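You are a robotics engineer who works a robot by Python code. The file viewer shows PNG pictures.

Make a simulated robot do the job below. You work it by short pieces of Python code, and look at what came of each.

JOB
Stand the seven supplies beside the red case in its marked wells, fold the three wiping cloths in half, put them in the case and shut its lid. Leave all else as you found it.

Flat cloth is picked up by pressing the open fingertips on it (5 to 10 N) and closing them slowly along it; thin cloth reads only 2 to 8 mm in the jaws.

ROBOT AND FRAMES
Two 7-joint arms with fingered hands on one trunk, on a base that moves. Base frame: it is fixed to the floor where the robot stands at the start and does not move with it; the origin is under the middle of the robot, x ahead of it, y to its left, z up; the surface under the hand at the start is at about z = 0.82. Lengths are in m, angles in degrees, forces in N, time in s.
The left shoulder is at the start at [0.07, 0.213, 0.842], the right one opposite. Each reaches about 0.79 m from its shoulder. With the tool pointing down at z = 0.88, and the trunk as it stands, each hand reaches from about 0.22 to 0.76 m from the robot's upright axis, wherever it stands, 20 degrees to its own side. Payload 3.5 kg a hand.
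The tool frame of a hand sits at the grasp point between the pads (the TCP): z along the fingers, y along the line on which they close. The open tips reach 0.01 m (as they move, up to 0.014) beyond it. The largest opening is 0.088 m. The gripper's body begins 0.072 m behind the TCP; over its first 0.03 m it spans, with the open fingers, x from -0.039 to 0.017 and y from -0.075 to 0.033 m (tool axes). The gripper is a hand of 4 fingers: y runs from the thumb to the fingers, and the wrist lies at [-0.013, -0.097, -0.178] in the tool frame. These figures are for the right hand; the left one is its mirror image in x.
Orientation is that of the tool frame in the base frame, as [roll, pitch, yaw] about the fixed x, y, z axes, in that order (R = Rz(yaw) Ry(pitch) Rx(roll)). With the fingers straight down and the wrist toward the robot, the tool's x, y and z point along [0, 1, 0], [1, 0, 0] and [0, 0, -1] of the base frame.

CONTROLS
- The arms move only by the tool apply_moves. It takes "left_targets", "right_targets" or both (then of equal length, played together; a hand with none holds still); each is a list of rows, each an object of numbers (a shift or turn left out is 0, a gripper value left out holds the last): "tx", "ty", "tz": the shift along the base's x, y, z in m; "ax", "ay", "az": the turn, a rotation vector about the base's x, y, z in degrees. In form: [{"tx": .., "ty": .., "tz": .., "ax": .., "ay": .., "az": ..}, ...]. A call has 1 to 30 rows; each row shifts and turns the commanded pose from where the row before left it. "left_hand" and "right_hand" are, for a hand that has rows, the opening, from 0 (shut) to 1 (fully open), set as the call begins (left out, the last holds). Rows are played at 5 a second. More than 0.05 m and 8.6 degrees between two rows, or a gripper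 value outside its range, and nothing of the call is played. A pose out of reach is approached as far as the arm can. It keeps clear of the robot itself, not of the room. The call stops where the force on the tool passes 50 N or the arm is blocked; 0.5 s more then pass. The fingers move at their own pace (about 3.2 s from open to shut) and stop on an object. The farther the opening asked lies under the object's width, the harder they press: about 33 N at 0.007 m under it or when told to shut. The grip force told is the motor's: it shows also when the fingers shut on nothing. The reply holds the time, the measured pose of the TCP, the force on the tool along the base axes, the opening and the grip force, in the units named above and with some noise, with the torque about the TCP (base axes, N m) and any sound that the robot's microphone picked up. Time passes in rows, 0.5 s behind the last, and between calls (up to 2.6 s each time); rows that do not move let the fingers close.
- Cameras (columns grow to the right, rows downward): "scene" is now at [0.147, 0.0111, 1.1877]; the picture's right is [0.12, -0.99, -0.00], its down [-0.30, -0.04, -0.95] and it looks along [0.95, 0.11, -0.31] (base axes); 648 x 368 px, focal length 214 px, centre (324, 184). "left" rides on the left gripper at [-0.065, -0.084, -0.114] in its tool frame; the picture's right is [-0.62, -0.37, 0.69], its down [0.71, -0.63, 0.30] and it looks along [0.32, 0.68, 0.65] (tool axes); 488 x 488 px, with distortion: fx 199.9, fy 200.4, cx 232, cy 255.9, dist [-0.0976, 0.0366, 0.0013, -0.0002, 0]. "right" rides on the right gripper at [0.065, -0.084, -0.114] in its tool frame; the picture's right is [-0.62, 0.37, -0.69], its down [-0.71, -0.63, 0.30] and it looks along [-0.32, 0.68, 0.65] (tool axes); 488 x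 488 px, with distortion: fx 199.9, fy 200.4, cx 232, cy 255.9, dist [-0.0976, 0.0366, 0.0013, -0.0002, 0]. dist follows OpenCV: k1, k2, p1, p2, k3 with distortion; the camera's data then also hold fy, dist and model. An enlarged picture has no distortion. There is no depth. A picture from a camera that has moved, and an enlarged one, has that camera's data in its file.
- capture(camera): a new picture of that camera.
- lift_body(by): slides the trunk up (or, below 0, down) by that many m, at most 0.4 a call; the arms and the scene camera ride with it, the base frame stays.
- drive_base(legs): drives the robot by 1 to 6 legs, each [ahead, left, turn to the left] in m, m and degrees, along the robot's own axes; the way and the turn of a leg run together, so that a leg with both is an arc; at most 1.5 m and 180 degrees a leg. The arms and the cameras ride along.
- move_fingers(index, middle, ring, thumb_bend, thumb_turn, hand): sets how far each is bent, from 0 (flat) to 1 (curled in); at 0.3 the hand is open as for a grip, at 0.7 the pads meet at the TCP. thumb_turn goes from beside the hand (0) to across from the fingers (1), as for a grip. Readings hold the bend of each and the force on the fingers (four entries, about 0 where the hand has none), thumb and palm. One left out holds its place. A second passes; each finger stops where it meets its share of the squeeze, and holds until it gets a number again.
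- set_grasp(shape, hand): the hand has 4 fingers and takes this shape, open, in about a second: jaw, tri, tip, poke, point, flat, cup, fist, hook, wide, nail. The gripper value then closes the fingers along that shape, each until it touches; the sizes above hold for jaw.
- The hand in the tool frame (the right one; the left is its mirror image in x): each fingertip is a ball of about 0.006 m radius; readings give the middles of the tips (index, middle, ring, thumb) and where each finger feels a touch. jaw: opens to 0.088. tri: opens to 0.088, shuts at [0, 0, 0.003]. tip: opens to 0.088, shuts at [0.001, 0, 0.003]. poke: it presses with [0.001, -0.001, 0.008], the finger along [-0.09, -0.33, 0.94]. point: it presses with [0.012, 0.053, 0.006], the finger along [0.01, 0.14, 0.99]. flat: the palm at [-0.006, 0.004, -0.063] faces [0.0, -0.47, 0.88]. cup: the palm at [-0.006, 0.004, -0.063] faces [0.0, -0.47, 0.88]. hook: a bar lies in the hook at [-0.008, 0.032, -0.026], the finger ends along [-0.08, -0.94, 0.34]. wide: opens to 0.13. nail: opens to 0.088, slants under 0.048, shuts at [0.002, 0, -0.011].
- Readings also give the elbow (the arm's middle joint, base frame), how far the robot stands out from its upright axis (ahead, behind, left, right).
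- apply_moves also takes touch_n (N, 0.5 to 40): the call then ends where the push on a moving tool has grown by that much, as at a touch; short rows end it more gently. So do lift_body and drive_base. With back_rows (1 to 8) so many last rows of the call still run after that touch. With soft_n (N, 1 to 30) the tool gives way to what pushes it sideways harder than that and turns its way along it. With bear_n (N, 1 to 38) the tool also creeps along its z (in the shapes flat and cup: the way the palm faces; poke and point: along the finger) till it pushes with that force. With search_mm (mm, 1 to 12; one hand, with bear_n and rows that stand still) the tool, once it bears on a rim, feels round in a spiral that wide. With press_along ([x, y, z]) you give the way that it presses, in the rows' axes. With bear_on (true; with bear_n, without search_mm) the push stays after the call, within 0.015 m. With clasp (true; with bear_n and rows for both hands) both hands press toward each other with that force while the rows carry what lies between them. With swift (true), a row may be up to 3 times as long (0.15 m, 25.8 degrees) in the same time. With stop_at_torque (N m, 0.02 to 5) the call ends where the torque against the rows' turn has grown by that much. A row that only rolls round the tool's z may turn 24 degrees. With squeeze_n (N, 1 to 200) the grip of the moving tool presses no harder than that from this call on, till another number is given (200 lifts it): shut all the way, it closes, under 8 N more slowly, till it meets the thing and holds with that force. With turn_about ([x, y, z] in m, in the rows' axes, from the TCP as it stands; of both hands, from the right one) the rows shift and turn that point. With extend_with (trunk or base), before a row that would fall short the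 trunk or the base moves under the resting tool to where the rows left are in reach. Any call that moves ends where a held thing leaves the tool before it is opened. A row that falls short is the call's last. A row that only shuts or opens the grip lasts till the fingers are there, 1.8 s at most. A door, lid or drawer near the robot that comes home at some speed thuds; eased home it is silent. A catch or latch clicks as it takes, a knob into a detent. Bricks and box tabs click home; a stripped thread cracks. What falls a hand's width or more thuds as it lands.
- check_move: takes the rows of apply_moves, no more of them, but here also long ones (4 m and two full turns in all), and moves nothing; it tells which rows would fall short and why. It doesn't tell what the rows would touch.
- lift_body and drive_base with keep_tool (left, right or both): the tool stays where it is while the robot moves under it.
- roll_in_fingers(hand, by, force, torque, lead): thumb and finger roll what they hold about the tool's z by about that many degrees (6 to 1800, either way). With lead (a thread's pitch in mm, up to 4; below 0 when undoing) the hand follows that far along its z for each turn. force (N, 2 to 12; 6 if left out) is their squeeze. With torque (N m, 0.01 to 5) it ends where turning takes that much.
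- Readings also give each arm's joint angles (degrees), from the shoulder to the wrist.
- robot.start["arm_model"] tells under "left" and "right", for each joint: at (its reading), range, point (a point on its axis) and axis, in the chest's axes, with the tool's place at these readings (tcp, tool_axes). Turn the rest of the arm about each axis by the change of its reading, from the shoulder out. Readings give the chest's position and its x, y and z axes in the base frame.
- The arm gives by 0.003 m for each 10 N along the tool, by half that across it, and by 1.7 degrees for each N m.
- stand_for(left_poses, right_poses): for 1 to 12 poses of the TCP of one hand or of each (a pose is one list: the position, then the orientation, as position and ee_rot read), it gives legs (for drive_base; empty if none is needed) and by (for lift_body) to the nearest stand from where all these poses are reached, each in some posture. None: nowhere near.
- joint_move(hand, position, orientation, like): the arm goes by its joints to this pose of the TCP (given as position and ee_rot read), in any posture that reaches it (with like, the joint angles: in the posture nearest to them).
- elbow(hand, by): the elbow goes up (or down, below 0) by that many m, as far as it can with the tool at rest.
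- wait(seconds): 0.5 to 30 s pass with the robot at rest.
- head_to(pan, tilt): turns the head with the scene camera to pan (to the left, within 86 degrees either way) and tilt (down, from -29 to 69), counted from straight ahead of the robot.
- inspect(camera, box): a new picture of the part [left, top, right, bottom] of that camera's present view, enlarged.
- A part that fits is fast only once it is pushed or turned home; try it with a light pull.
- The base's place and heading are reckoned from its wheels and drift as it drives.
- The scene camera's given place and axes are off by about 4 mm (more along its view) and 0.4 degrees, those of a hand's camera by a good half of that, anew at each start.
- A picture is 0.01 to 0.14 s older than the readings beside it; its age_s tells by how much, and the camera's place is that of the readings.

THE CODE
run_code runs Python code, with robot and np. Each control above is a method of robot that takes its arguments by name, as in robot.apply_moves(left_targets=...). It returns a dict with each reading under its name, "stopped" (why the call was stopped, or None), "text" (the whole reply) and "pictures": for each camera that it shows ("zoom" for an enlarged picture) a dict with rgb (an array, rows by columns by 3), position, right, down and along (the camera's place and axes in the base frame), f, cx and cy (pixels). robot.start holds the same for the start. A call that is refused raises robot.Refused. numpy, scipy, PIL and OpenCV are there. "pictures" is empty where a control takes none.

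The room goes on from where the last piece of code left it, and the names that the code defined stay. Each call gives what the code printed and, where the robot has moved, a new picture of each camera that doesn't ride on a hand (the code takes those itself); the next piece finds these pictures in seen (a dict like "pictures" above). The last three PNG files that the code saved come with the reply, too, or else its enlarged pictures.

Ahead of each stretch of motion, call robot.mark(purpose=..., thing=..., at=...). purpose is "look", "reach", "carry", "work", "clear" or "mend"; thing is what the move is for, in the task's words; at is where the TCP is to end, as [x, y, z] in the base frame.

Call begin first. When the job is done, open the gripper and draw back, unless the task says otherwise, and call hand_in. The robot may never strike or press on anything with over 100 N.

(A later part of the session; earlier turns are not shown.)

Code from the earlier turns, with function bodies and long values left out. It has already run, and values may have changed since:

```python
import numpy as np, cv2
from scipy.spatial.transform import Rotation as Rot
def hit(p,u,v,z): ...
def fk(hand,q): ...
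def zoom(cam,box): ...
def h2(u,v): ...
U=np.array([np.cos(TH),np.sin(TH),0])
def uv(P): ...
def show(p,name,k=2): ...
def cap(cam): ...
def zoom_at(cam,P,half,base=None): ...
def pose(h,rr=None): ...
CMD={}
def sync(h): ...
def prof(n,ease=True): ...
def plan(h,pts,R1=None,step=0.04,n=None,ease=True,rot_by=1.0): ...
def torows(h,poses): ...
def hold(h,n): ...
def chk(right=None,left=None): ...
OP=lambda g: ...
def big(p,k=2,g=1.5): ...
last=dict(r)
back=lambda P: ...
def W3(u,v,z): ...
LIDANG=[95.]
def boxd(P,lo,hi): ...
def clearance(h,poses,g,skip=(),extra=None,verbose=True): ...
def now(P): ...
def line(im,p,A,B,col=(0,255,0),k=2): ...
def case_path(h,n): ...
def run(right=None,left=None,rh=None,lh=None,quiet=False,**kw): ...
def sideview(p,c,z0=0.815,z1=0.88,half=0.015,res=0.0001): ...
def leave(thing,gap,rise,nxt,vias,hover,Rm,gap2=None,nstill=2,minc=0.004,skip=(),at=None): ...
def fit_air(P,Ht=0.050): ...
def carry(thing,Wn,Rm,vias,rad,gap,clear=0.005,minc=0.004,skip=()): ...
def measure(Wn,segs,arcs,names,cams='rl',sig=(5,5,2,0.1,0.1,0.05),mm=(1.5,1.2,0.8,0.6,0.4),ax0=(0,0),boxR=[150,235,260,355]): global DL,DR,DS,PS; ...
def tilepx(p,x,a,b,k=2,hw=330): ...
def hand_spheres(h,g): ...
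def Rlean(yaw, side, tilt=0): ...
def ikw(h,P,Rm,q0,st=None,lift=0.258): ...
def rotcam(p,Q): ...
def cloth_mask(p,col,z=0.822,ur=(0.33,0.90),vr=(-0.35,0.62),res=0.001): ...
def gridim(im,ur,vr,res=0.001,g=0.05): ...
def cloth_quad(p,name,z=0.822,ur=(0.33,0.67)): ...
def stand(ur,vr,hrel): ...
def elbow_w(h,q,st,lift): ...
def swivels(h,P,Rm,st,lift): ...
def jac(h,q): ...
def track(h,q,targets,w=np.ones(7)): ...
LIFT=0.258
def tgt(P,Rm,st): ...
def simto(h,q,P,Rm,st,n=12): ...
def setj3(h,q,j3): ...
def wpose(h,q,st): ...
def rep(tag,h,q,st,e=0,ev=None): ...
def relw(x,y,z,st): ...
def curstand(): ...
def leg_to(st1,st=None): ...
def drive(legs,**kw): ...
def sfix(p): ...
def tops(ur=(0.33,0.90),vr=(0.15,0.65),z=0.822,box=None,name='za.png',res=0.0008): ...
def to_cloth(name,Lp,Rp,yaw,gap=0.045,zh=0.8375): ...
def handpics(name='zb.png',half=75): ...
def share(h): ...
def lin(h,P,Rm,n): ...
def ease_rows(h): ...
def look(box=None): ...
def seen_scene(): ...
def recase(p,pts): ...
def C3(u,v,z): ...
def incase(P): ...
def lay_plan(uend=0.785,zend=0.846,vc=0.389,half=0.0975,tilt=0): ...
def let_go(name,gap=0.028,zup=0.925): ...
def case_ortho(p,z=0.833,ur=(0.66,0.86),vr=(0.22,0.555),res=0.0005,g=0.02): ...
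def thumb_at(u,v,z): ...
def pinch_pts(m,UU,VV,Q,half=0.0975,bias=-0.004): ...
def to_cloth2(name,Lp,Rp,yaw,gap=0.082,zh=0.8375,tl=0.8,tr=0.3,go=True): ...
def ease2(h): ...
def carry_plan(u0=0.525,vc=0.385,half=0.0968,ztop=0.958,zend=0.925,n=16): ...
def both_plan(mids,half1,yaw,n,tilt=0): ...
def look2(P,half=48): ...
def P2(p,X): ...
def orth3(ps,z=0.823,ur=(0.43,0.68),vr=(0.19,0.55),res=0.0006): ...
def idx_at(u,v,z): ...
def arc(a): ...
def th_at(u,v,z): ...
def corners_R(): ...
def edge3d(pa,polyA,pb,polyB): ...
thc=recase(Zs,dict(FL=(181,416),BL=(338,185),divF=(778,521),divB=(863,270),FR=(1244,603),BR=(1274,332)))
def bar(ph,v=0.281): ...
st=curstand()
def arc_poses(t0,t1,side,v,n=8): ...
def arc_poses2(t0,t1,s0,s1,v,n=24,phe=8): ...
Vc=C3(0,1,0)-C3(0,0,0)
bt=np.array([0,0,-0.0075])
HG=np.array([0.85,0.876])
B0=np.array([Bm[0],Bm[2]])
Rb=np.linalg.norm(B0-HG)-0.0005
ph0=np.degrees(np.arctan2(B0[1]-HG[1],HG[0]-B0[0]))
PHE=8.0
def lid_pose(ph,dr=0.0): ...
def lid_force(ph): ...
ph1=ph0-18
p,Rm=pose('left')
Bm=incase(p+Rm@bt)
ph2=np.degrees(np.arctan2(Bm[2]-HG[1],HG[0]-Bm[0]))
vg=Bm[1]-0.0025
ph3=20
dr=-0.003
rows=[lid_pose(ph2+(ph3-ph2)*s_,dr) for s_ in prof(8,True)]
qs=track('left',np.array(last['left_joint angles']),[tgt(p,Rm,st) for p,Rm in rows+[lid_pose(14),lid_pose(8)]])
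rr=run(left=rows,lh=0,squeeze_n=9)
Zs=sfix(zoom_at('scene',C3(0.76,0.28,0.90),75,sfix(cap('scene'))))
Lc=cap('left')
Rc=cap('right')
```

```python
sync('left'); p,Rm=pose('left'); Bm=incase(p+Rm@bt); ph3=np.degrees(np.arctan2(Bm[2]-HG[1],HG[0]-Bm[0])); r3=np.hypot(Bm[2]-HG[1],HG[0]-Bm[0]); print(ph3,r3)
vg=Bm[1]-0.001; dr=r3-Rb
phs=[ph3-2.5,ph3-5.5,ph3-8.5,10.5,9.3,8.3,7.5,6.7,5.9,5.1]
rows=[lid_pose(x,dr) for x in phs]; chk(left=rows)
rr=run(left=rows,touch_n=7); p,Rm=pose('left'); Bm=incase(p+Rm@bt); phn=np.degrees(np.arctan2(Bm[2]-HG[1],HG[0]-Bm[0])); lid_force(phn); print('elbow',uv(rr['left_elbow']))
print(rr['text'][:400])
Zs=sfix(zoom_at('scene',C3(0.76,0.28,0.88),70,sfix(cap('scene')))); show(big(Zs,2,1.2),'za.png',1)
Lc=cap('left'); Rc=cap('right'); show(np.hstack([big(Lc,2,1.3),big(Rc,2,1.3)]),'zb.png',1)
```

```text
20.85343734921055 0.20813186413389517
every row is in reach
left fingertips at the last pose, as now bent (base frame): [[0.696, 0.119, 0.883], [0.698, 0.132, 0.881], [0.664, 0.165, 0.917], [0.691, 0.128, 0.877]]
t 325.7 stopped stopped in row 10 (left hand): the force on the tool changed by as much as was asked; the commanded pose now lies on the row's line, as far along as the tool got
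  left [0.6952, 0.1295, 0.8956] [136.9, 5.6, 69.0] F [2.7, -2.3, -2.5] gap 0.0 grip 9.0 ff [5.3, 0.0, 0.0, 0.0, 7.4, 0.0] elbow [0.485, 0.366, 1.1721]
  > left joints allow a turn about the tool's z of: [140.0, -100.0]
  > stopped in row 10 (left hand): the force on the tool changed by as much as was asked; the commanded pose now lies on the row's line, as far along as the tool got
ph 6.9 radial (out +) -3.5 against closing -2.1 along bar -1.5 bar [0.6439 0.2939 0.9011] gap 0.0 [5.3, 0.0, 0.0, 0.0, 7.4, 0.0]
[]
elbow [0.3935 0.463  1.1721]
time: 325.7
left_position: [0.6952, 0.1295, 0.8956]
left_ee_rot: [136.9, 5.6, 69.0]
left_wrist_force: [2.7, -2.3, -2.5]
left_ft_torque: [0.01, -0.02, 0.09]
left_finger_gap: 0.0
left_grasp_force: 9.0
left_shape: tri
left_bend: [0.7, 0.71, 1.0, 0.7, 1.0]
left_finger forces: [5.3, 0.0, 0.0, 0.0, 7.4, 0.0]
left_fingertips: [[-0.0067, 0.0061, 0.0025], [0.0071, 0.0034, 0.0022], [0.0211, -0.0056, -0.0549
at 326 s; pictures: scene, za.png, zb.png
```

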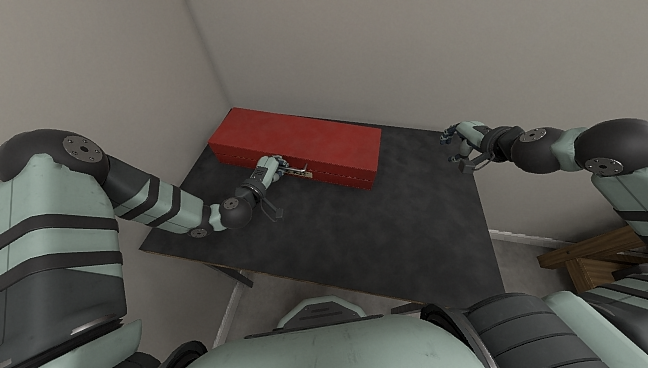

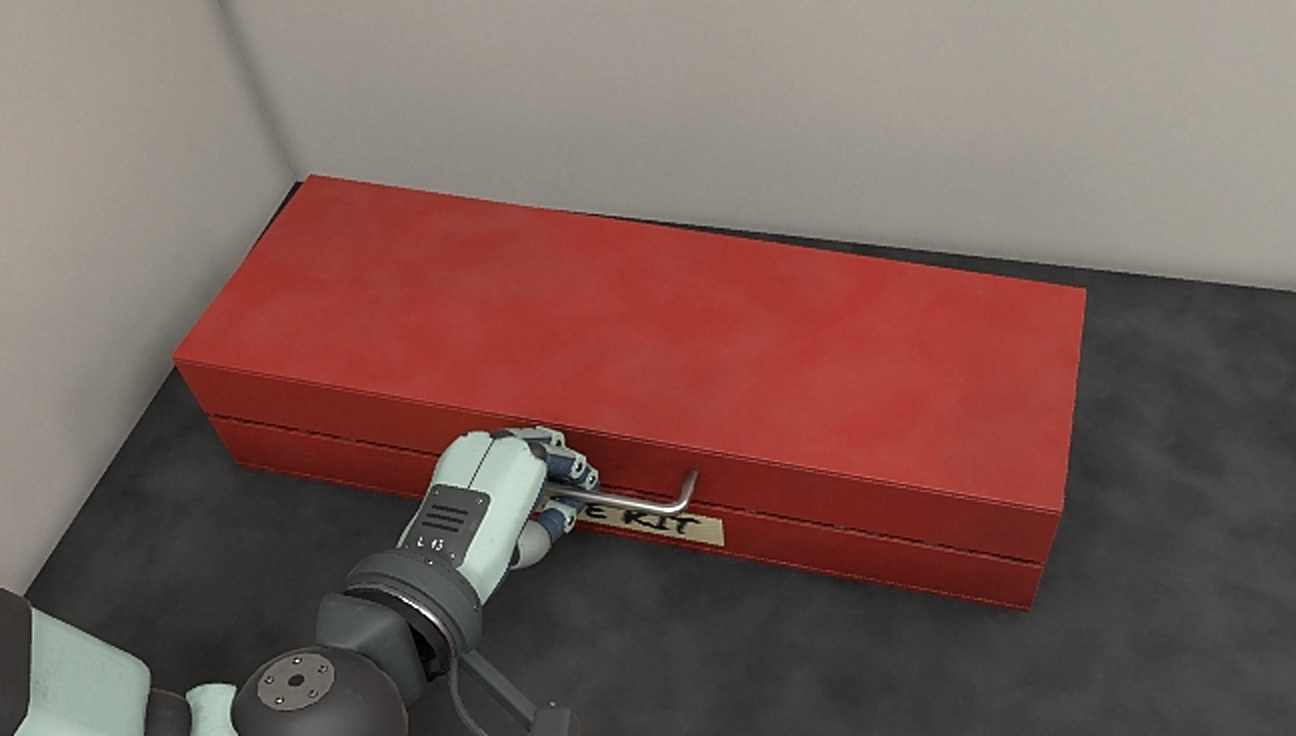

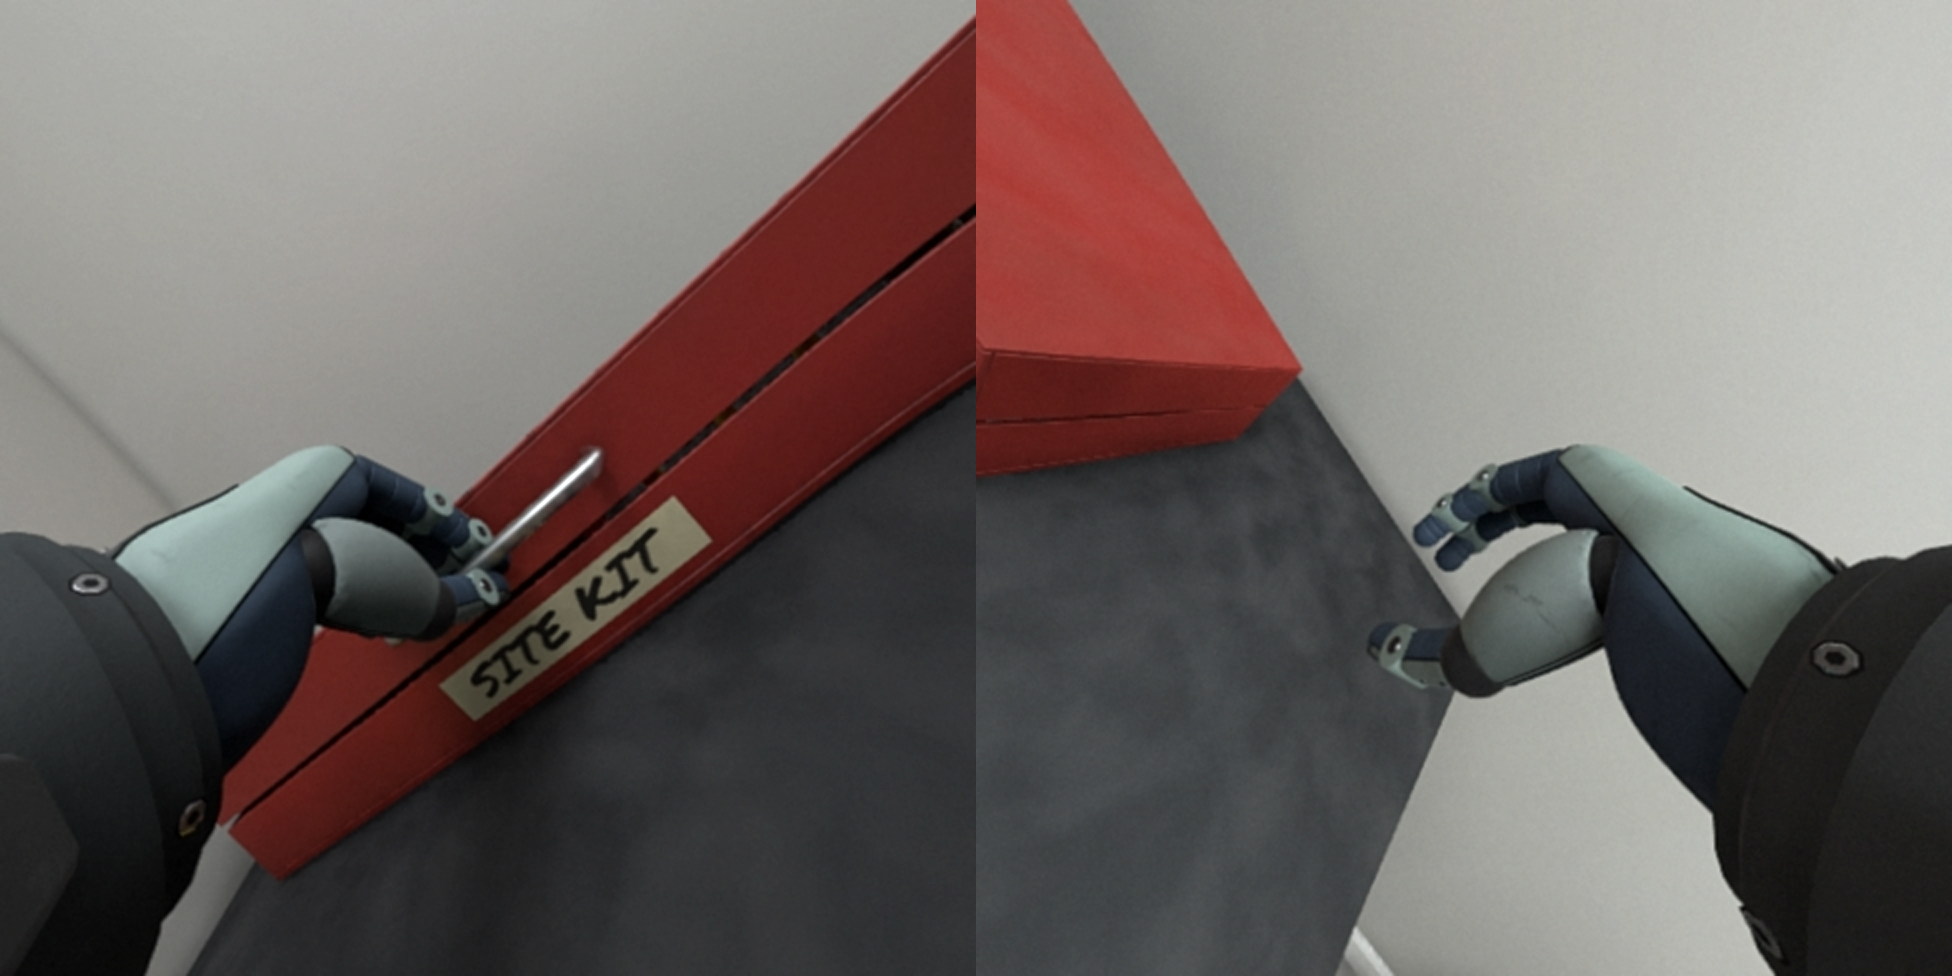

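```python
sync('left'); p,Rm=CMD['left']
rr=run(left=[(p-[0,0,z],Rm) for z in (0.002,0.004,0.006,0.006,0.006)]); p,Rm=pose('left'); Bm=incase(p+Rm@bt); lid_force(np.degrees(np.arctan2(Bm[2]-HG[1],HG[0]-Bm[0])))
a=zoom('left',[280,60,488,268]); b=zoom('right',[0,130,190,320]); show(np.hstack([big(a,2,1.5),big(b,2,1.5)]),'zb.png',1)
```

```text
t 326.8 stopped None
  left [0.6945, 0.1286, 0.8917] [137.1, 5.8, 68.9] F [3.4, 0.1, 0.8] gap 0.0 grip 8.3 ff [6.1, 0.0, 0.1, 0.0, 6.7, 0.0] elbow [0.486, 0.365, 1.1692]
  > left joints allow a turn about the tool's z of: [140.0, -100.0]
ph 5.9 radial (out +) -3.1 against closing 1.1 along bar 1.0 bar [0.6435 0.2928 0.8972] gap 0.0 [6.1, 0.0, 0.1, 0.0, 6.7, 0.0]
[]
at 327 s; pictures: scene, zb.png
```

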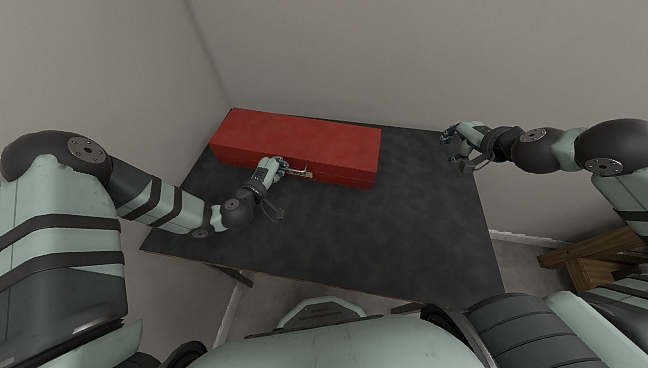

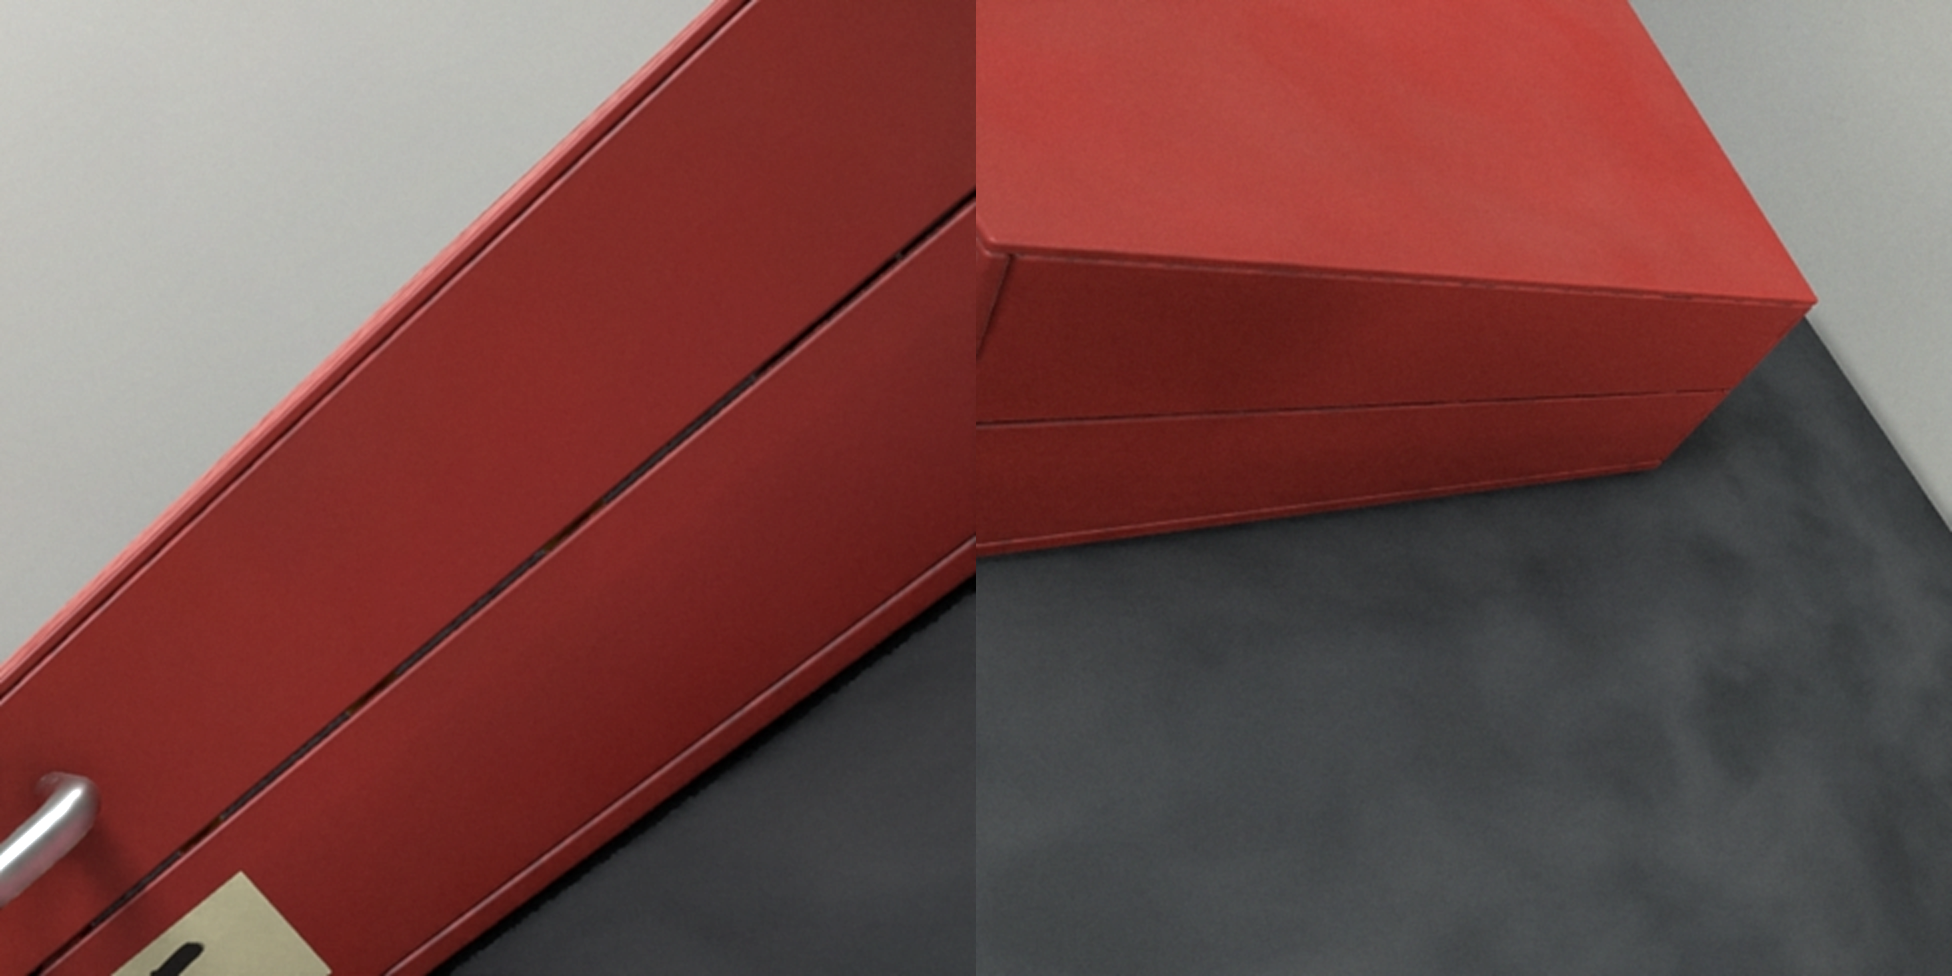

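```python
b1=zoom('right',[0,165,60,225]); b2=zoom('right',[105,170,165,230]); show(np.hstack([big(b1,2,1.6),big(b2,2,1.6)]),'zb.png',1)
ps=sfix(cap('scene')); Zs=sfix(zoom_at('scene',C3(0.76,0.28,0.88),62,ps)); show(big(Zs,2,1.2),'za.png',1)
```

```text
at 327 s; pictures: zb.png, za.png
```

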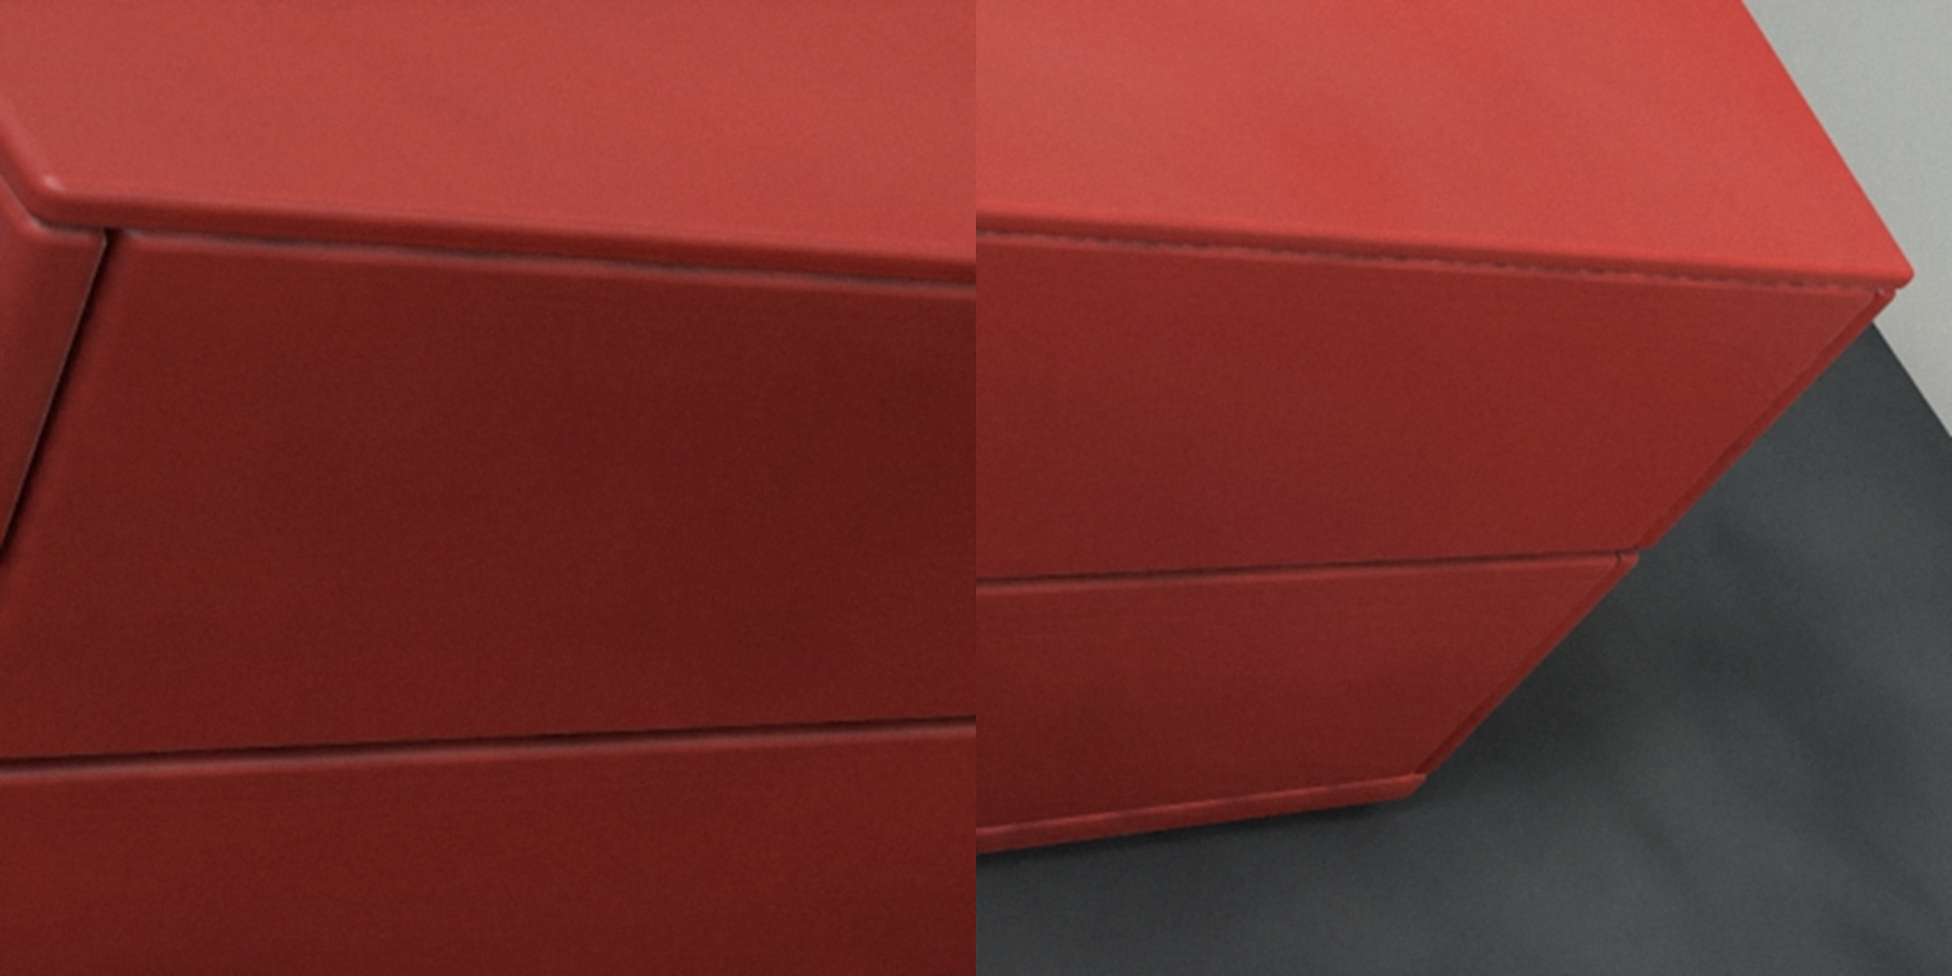

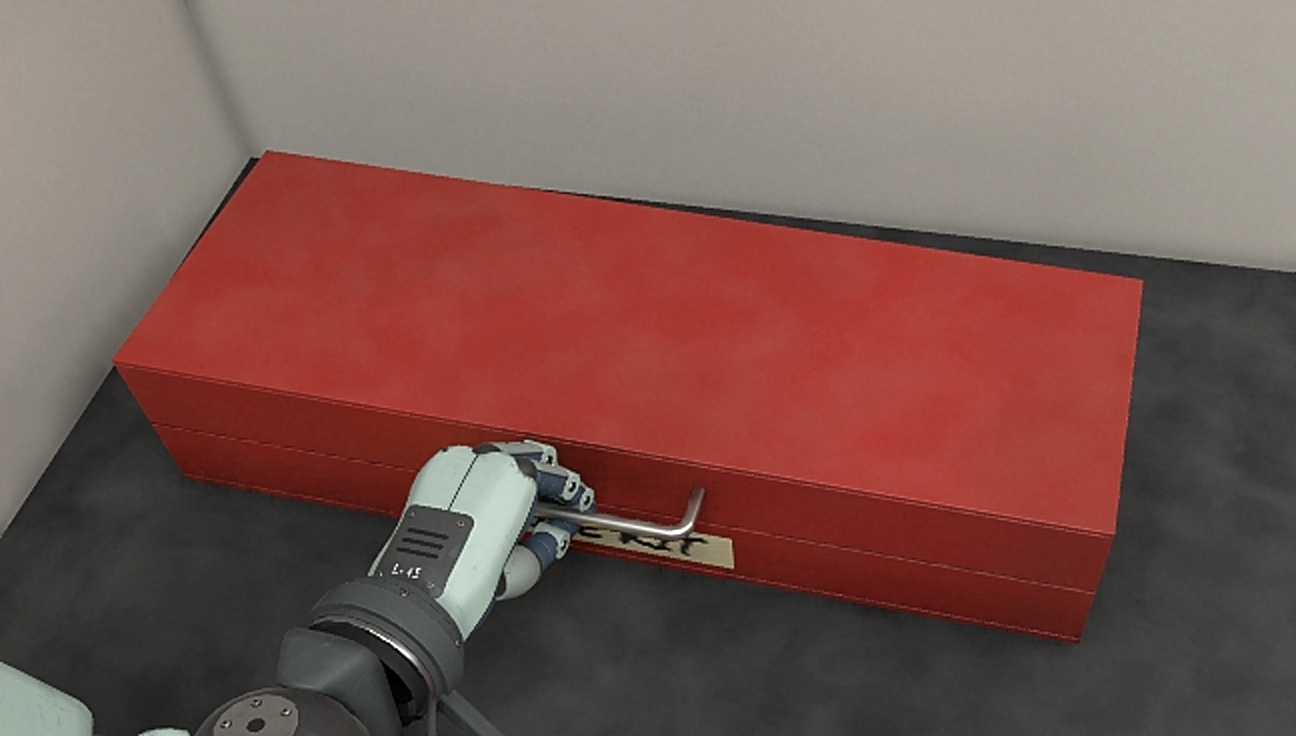

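```python
LIDANG[0]=0.0
sync('left'); p,Rm=CMD['left']; z_,y_=Rm[:,2],Rm[:,1]
rel=[(p-a*z_-b*y_,Rm) for a,b in ((0.0,0.0005),(0.001,0.001),(0.003,0.002),(0.008,0.003),(0.018,0.003),(0.032,0.003),(0.045,0.002))]
sv=dict(CMD); CMD['left']=rel[-1]; c=incase(rel[-1][0]); print(c)
upL=plan('left',[C3(c[0]-0.012,c[1]+0.005,c[2]+0.035),C3(0.585,c[1]+0.02,1.03)],Rlean(-12.6+5,-5,15),n=10); CMD.update(sv)
cr=incase(CMD['right'][0]); upR=plan('right',[C3(cr[0]-0.04,cr[1]-0.02,1.03)],n=10)
qs=track('left',np.array(last['left_joint angles']),[tgt(p_,R_,st) for p_,R_ in rel+upL]); print('elbow v',[round(float(uv(elbow_w('left',x,st,LIFT))[1]),3) for x in qs]); print(np.array(qs)[[0,6,11,-1]].round(0))
clearance('left',rel,0.022,skip=('table','handle','front'))
chk(left=rel+upL,right=hold('right',7)+upR)
```

```text
[0.6169 0.2978 0.9231]
Traceback (most recent call last):
  File "code159", line 8, in <module>
    qs=track('left',np.array(last['left_joint angles']),[tgt(p_,R_,st) for p_,R_ in rel+upL]); print('elbow v',[round(float(uv(elbow_w('left',x,st,LIFT))[1]),3) for x in qs]); print(np.array(qs)[[0,6,11,-1]].round(0))
                                                         ~~~^^^^^^^^^^
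  File "code67", line 3, in tgt
    def tgt(P,Rm,st): return rel(P,st,LIFT),Rot.from_euler('z',-st[2],degrees=True).as_matrix()@Rm
                             ~~~^^^^^^^^^^^
TypeError: 'list' object is not callable
at 327 s; pictures: none, as the robot has not moved
```

```python
relrows=rel
def rel(P,st,lift): return Rot.from_euler('z',-st[2],degrees=True).as_matrix()@(np.array(P)-[st[0],st[1],0])-[0,0,lift]
st=curstand(); print('model check mm',(fk('left',np.array(last['left_joint angles']))[0]-tgt(*pose('left'),st)[0])*1000)
qs=track('left',np.array(last['left_joint angles']),[tgt(p_,R_,st) for p_,R_ in relrows+upL]); print('elbow v',[round(float(uv(elbow_w('left',x,st,LIFT))[1]),3) for x in qs]); print(np.array(qs)[[0,6,11,-1]].round(0))
clearance('left',relrows,0.022,skip=('table','handle','front'))
chk(left=relrows+upL,right=hold('right',7)+upR)
```

```text
model check mm [  -4.4335    1.2517 -836.5752]
elbow v [0.46, 0.511, 0.497, 0.485, 0.493, 0.494, 0.493, 0.491, 0.482, 0.465, 0.439, 0.216, 0.235, 0.402, 0.412, 0.177, 0.412]
[[ -65.   46.  -83.  143.  -83.   54. -171.]
 [ -40.  146.   18.   57.   -8.  111. -171.]
 [ 169.  -22.  -21.   57.   83. -114. -171.]
 [ 169.  146. -146.  143.   83.  114.  171.]]
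left clearance mm (row): {'lid': (-3, 0)}
every row is in reach
left fingertips at the last pose, as now bent (base frame): [[0.645, 0.161, 1.02], [0.644, 0.175, 1.019], [0.626, 0.197, 1.071], [0.638, 0.169, 1.018]]
right fingertips at the last pose, as now bent (base frame): [[0.624, -0.296, 1.033], [0.625, -0.31, 1.033], [0.585, -0.327, 1.073], [0.579, -0.306, 1.022]]
at 327 s; pictures: scene
```

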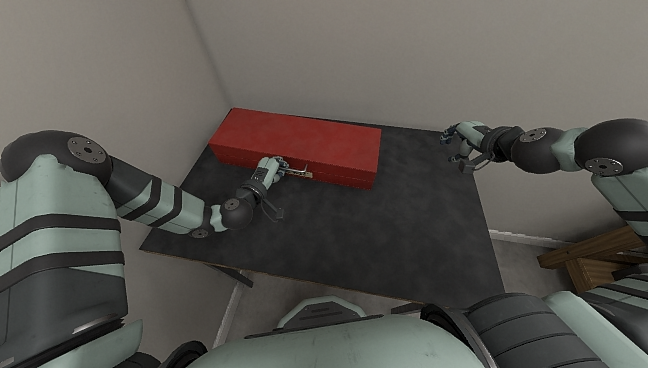

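```python
def rel(P,st,lift): return Rot.from_euler('z',-st[2],degrees=True).as_matrix()@(np.array(P)-[st[0],st[1],0])-[0.003,0,0.84+lift]
print('model check mm',(fk('left',np.array(last['left_joint angles']))[0]-tgt(*pose('left'),st)[0])*1000, LIFT)
qs=track('left',np.array(last['left_joint angles']),[tgt(p_,R_,st) for p_,R_ in relrows+upL]); print('elbow v',[round(float(uv(elbow_w('left',x,st,LIFT))[1]),3) for x in qs]); print(np.array(qs)[[0,6,11,-1]].round(0))
```

```text
model check mm [-1.4335  1.2517  3.4248] 0.258
elbow v [0.46, 0.46, 0.461, 0.463, 0.467, 0.472, 0.476, 0.474, 0.465, 0.444, 0.406, 0.372, 0.347, 0.33, 0.321, 0.317, 0.317]
[[110.  20.  15. 120. -65.  53. -86.]
 [116.  24.  12. 130. -70.  52. -94.]
 [152.   8.  10. 137. -15.  45. -22.]
 [169.   2.  11. 132.  -3.  13.  -1.]]
at 327 s; pictures: none, as the robot has not moved
```

```python
robot.mark(purpose='clear',thing='lid of the red case',at=list(C3(0.445,0.30,0.99)))
rr=run(left=relrows,lh=OP(0.022),squeeze_n=200)
assert rr['stopped'] is None and np.linalg.norm(rr['left_wrist_force'])<4
c=incase(CMD['left'][0])
upL=plan('left',[C3(c[0]-0.012,c[1]+0.003,c[2]+0.03),C3(0.595,c[1]+0.008,0.99)],Rlean(-12.6+0,-6,26),n=10)
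upR=plan('right',[CMD['right'][0]+[0,0,0.012]-0.02*U],n=10)
cl=clearance('left',upL[3:],0.088,skip=('table',))
t=robot.check_move(right_targets=torows('right',upR),left_targets=torows('left',upL))['text']; print(t[:200]); assert 'every row is in reach' in t
rr=run(left=upL,right=upR,lh=1,rh=1)
s_=curstand(); drive([leg_to((s_[0]-0.15*U[0],s_[1]-0.15*U[1],s_[2]))])
ps=sfix(cap('scene')); Zs=sfix(zoom_at('scene',C3(0.70,0.20,0.87),75,ps)); show(big(Zs,2,1.2),'za.png',1)
Lc=cap('left'); Rc=cap('right'); show(np.hstack([big(Lc,2,1.3),big(Rc,2,1.3)]),'zb.png',1)
```

```text
WARNING left off by 9.1 mm
t 330.9 stopped None
  left [0.665, 0.1414, 0.9142] [137.5, 5.5, 68.1] F [-0.3, 0.1, -0.1] gap 0.0229 grip 0.0 ff [0.0, 0.1, 0.0, 0.0, 0.0, 0.0] elbow [0.469, 0.3911, 1.1801]
  > left joints allow a turn about the tool's z of: [150.0, -80.0]
left clearance mm (row): {'lid': (24, 0)}
every row is in reach
left fingertips at the last pose, as now bent (base frame): [[0.659, 0.144, 0.986], [0.664, 0.157, 0.985], [0.628, 0.186, 1.018], [0.631, 0.158, 0.971]]
right fingertips at the l
WARNING left off by 9.5 mm
t 333.4 stopped None
  right [0.6257, -0.292, 1.0026] [165.2, -0.3, 92.7] F [0.1, -0.1, 0.1] gap 0.0819 grip 0.0 ff [0.0, 0.1, 0.0, 0.0, 0.0, 0.1] elbow [0.3012, -0.4699, 1.1013]
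  left [0.6458, 0.1553, 0.9807] [154.3, 5.5, 74.2] F [-0.2, 0.0, -0.2] gap 0.0878 grip 0.0 ff [0.1, 0.1, 0.1, 0.0, 0.0, 0.0] elbow [0.3649, 0.2919, 1.3539]
  > left joints allow a turn about the tool's z of: [170.0, 0.0]
  > right joints allow a turn about the tool's z of: [10.0, -190.0]
t 335.6 stopped None
  left [0.4998, 0.1893, 0.9808] [154.3, 5.5, 74.2] F [-0.2, -0.1, 0.0] gap 0.0878 grip 0.1 ff [0.1, 0.1, 0.0, 0.0, 0.0, 0.0] elbow [0.2179, 0.326, 1.3542]
  right [0.4804, -0.2578, 1.0026] [165.2, -0.4, 92.7] F [0.3, 0.1, 0.2] gap 0.0819 grip 0.1 ff [0.0, 0.1, 0.0, 0.0, 0.0, 0.0] elbow [0.156, -0.4362, 1.1001]
 stand uv [0.0106 0.0662] 17.6 [0.0237, 0.0613, 5.0] left elbow [0.1415 0.3657 1.3542]
at 337 s; pictures: scene, za.png, zb.png
```

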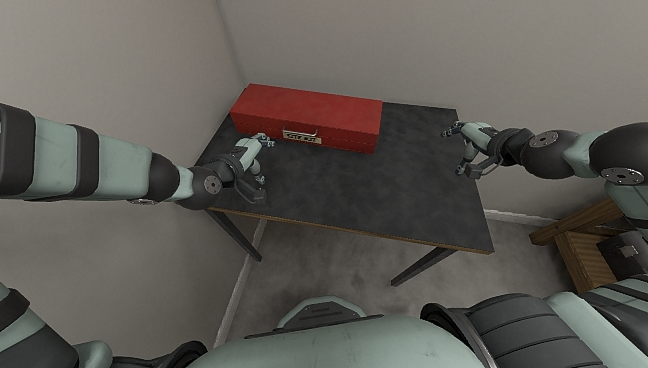

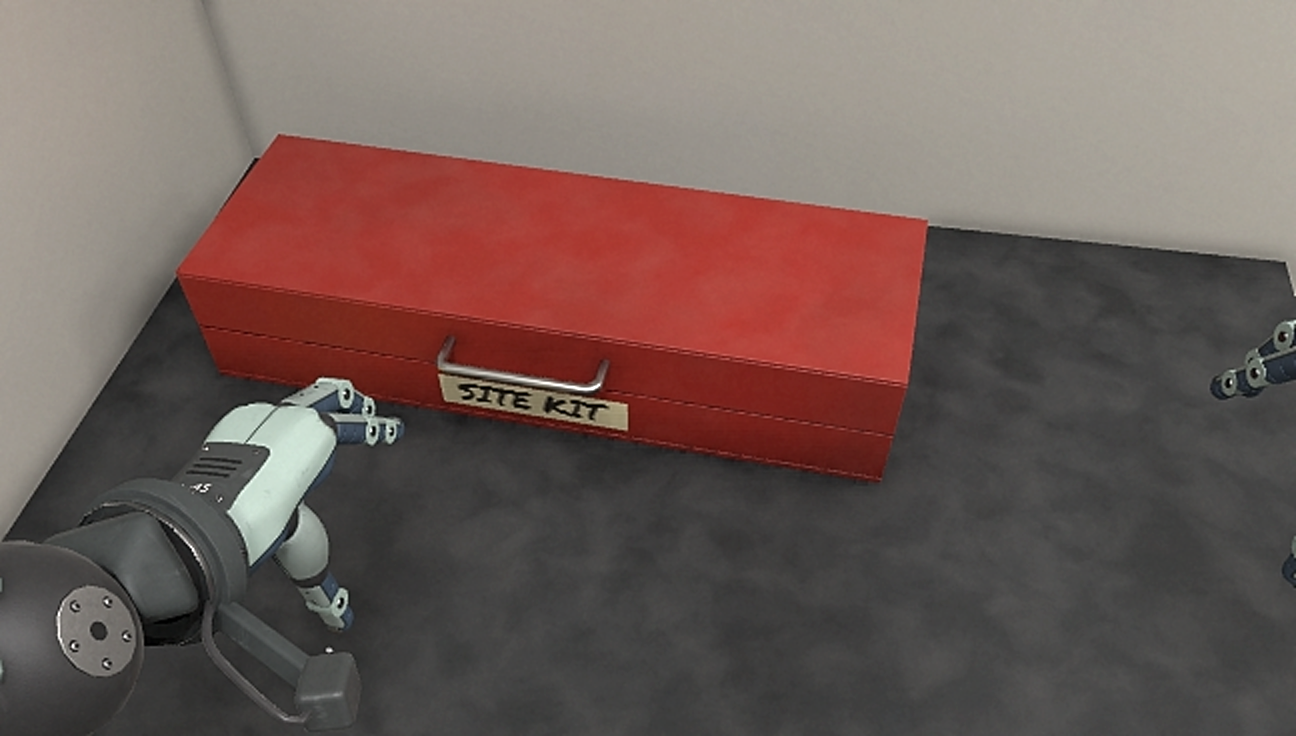

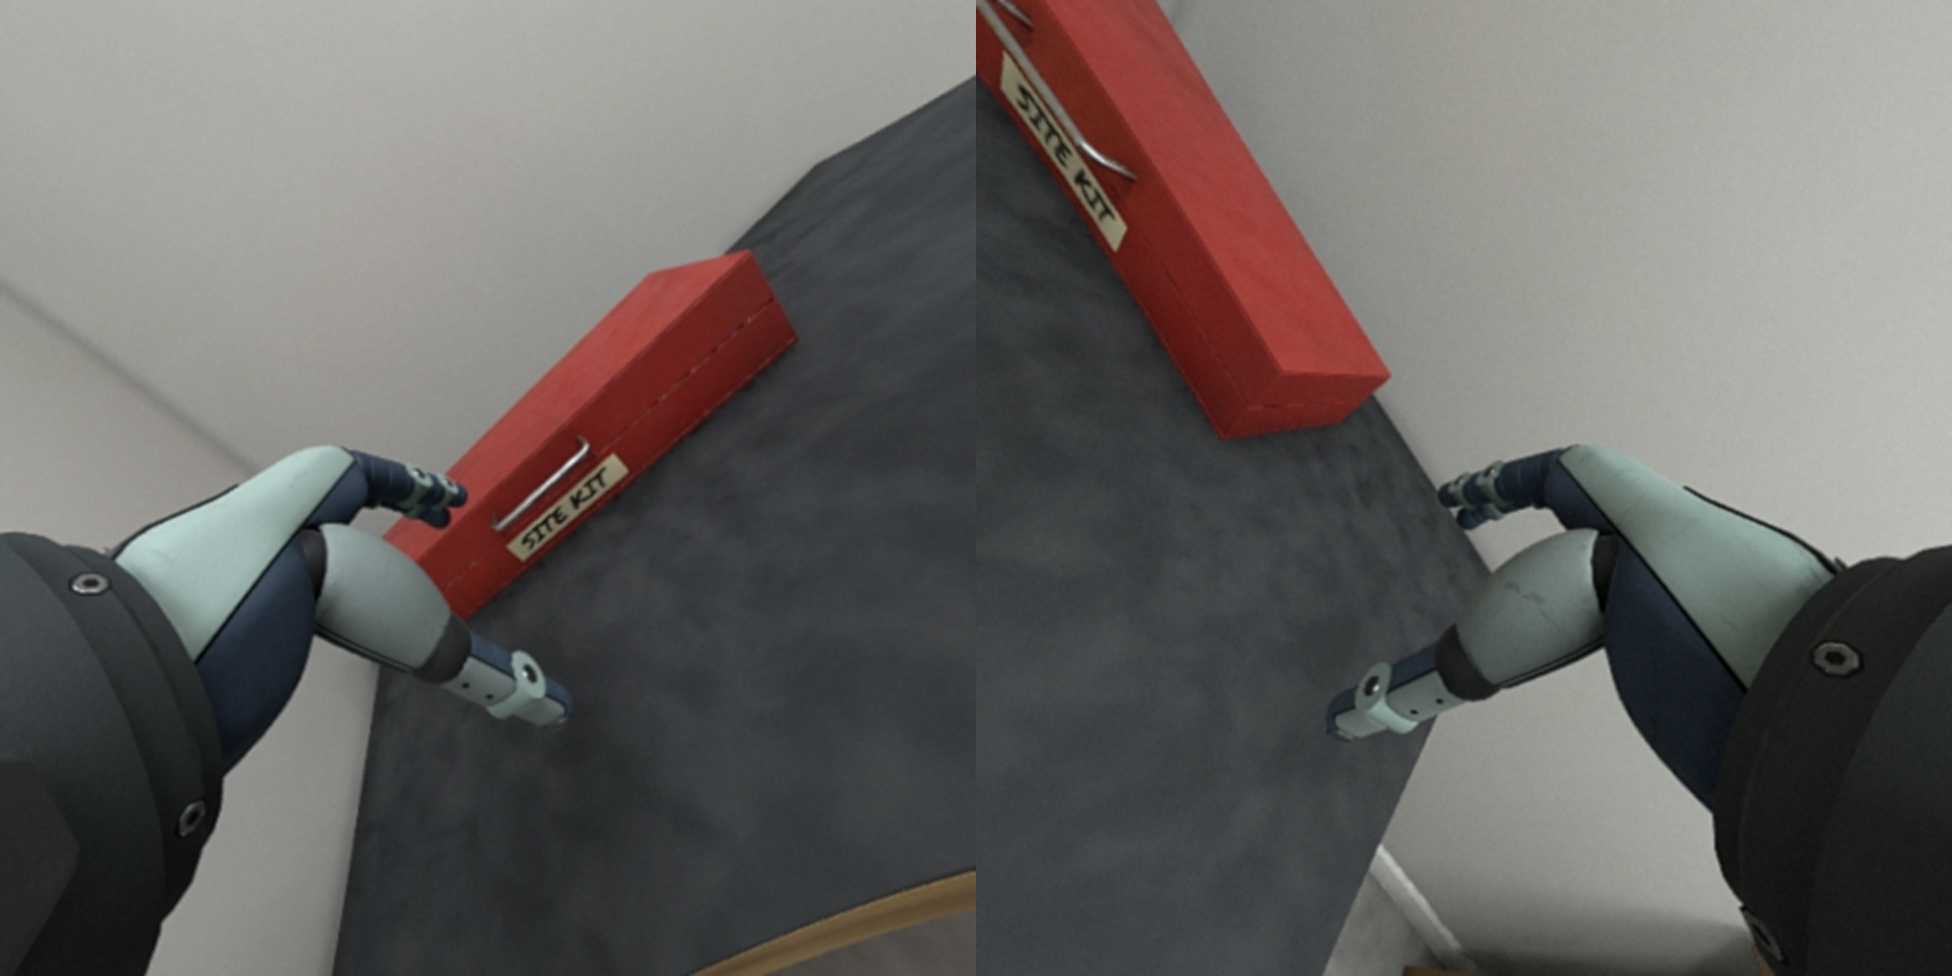

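```python
A=np.array([uv(hit(Zs,*h2(*px),0.82))[:2] for px in ((218,373),(881,481))]); print('case front foot corners',A.round(3),'(at the start: 0.672,0.540 and 0.672,0.025)')
print('table corners',uv(hit(Zs,*h2(1286,262),0.82)).round(3),uv(hit(Zs,*h2(254,158),0.82)).round(3),'(at the start: 0.972,-0.313 and 0.972,0.61)')
print('turn',np.degrees(np.arctan2(-(A[0,0]-A[1,0]),A[0,1]-A[1,1])).round(1))
a=zoom('left',[230,120,410,300]); show(big(a,2,1.5),'zb.png',1)
```

```text
case front foot corners [[0.696 0.528]
 [0.664 0.009]] (at the start: 0.672,0.540 and 0.672,0.025)
table corners [ 0.968 -0.324  0.82 ] [0.981 0.607 0.82 ] (at the start: 0.972,-0.313 and 0.972,0.61)
turn -3.6
at 339 s; pictures: zb.png
```

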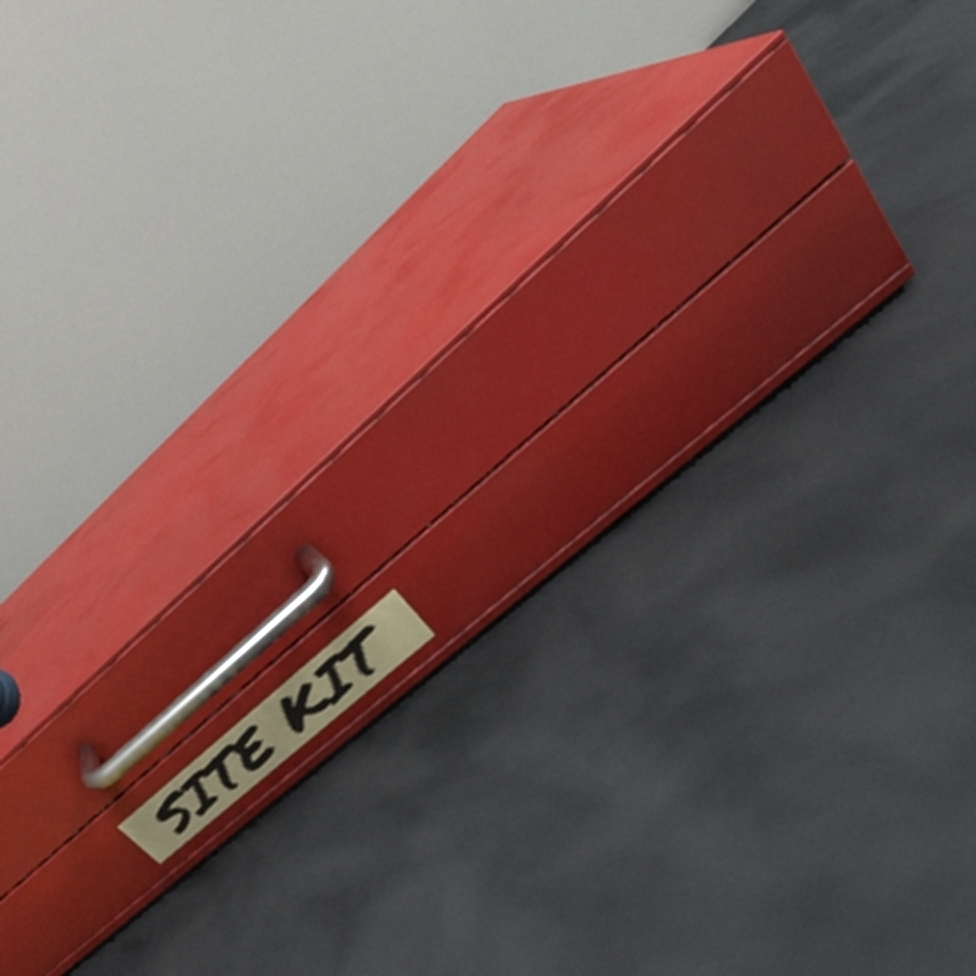

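Request:
hand_in()

```text
Handed in.
```

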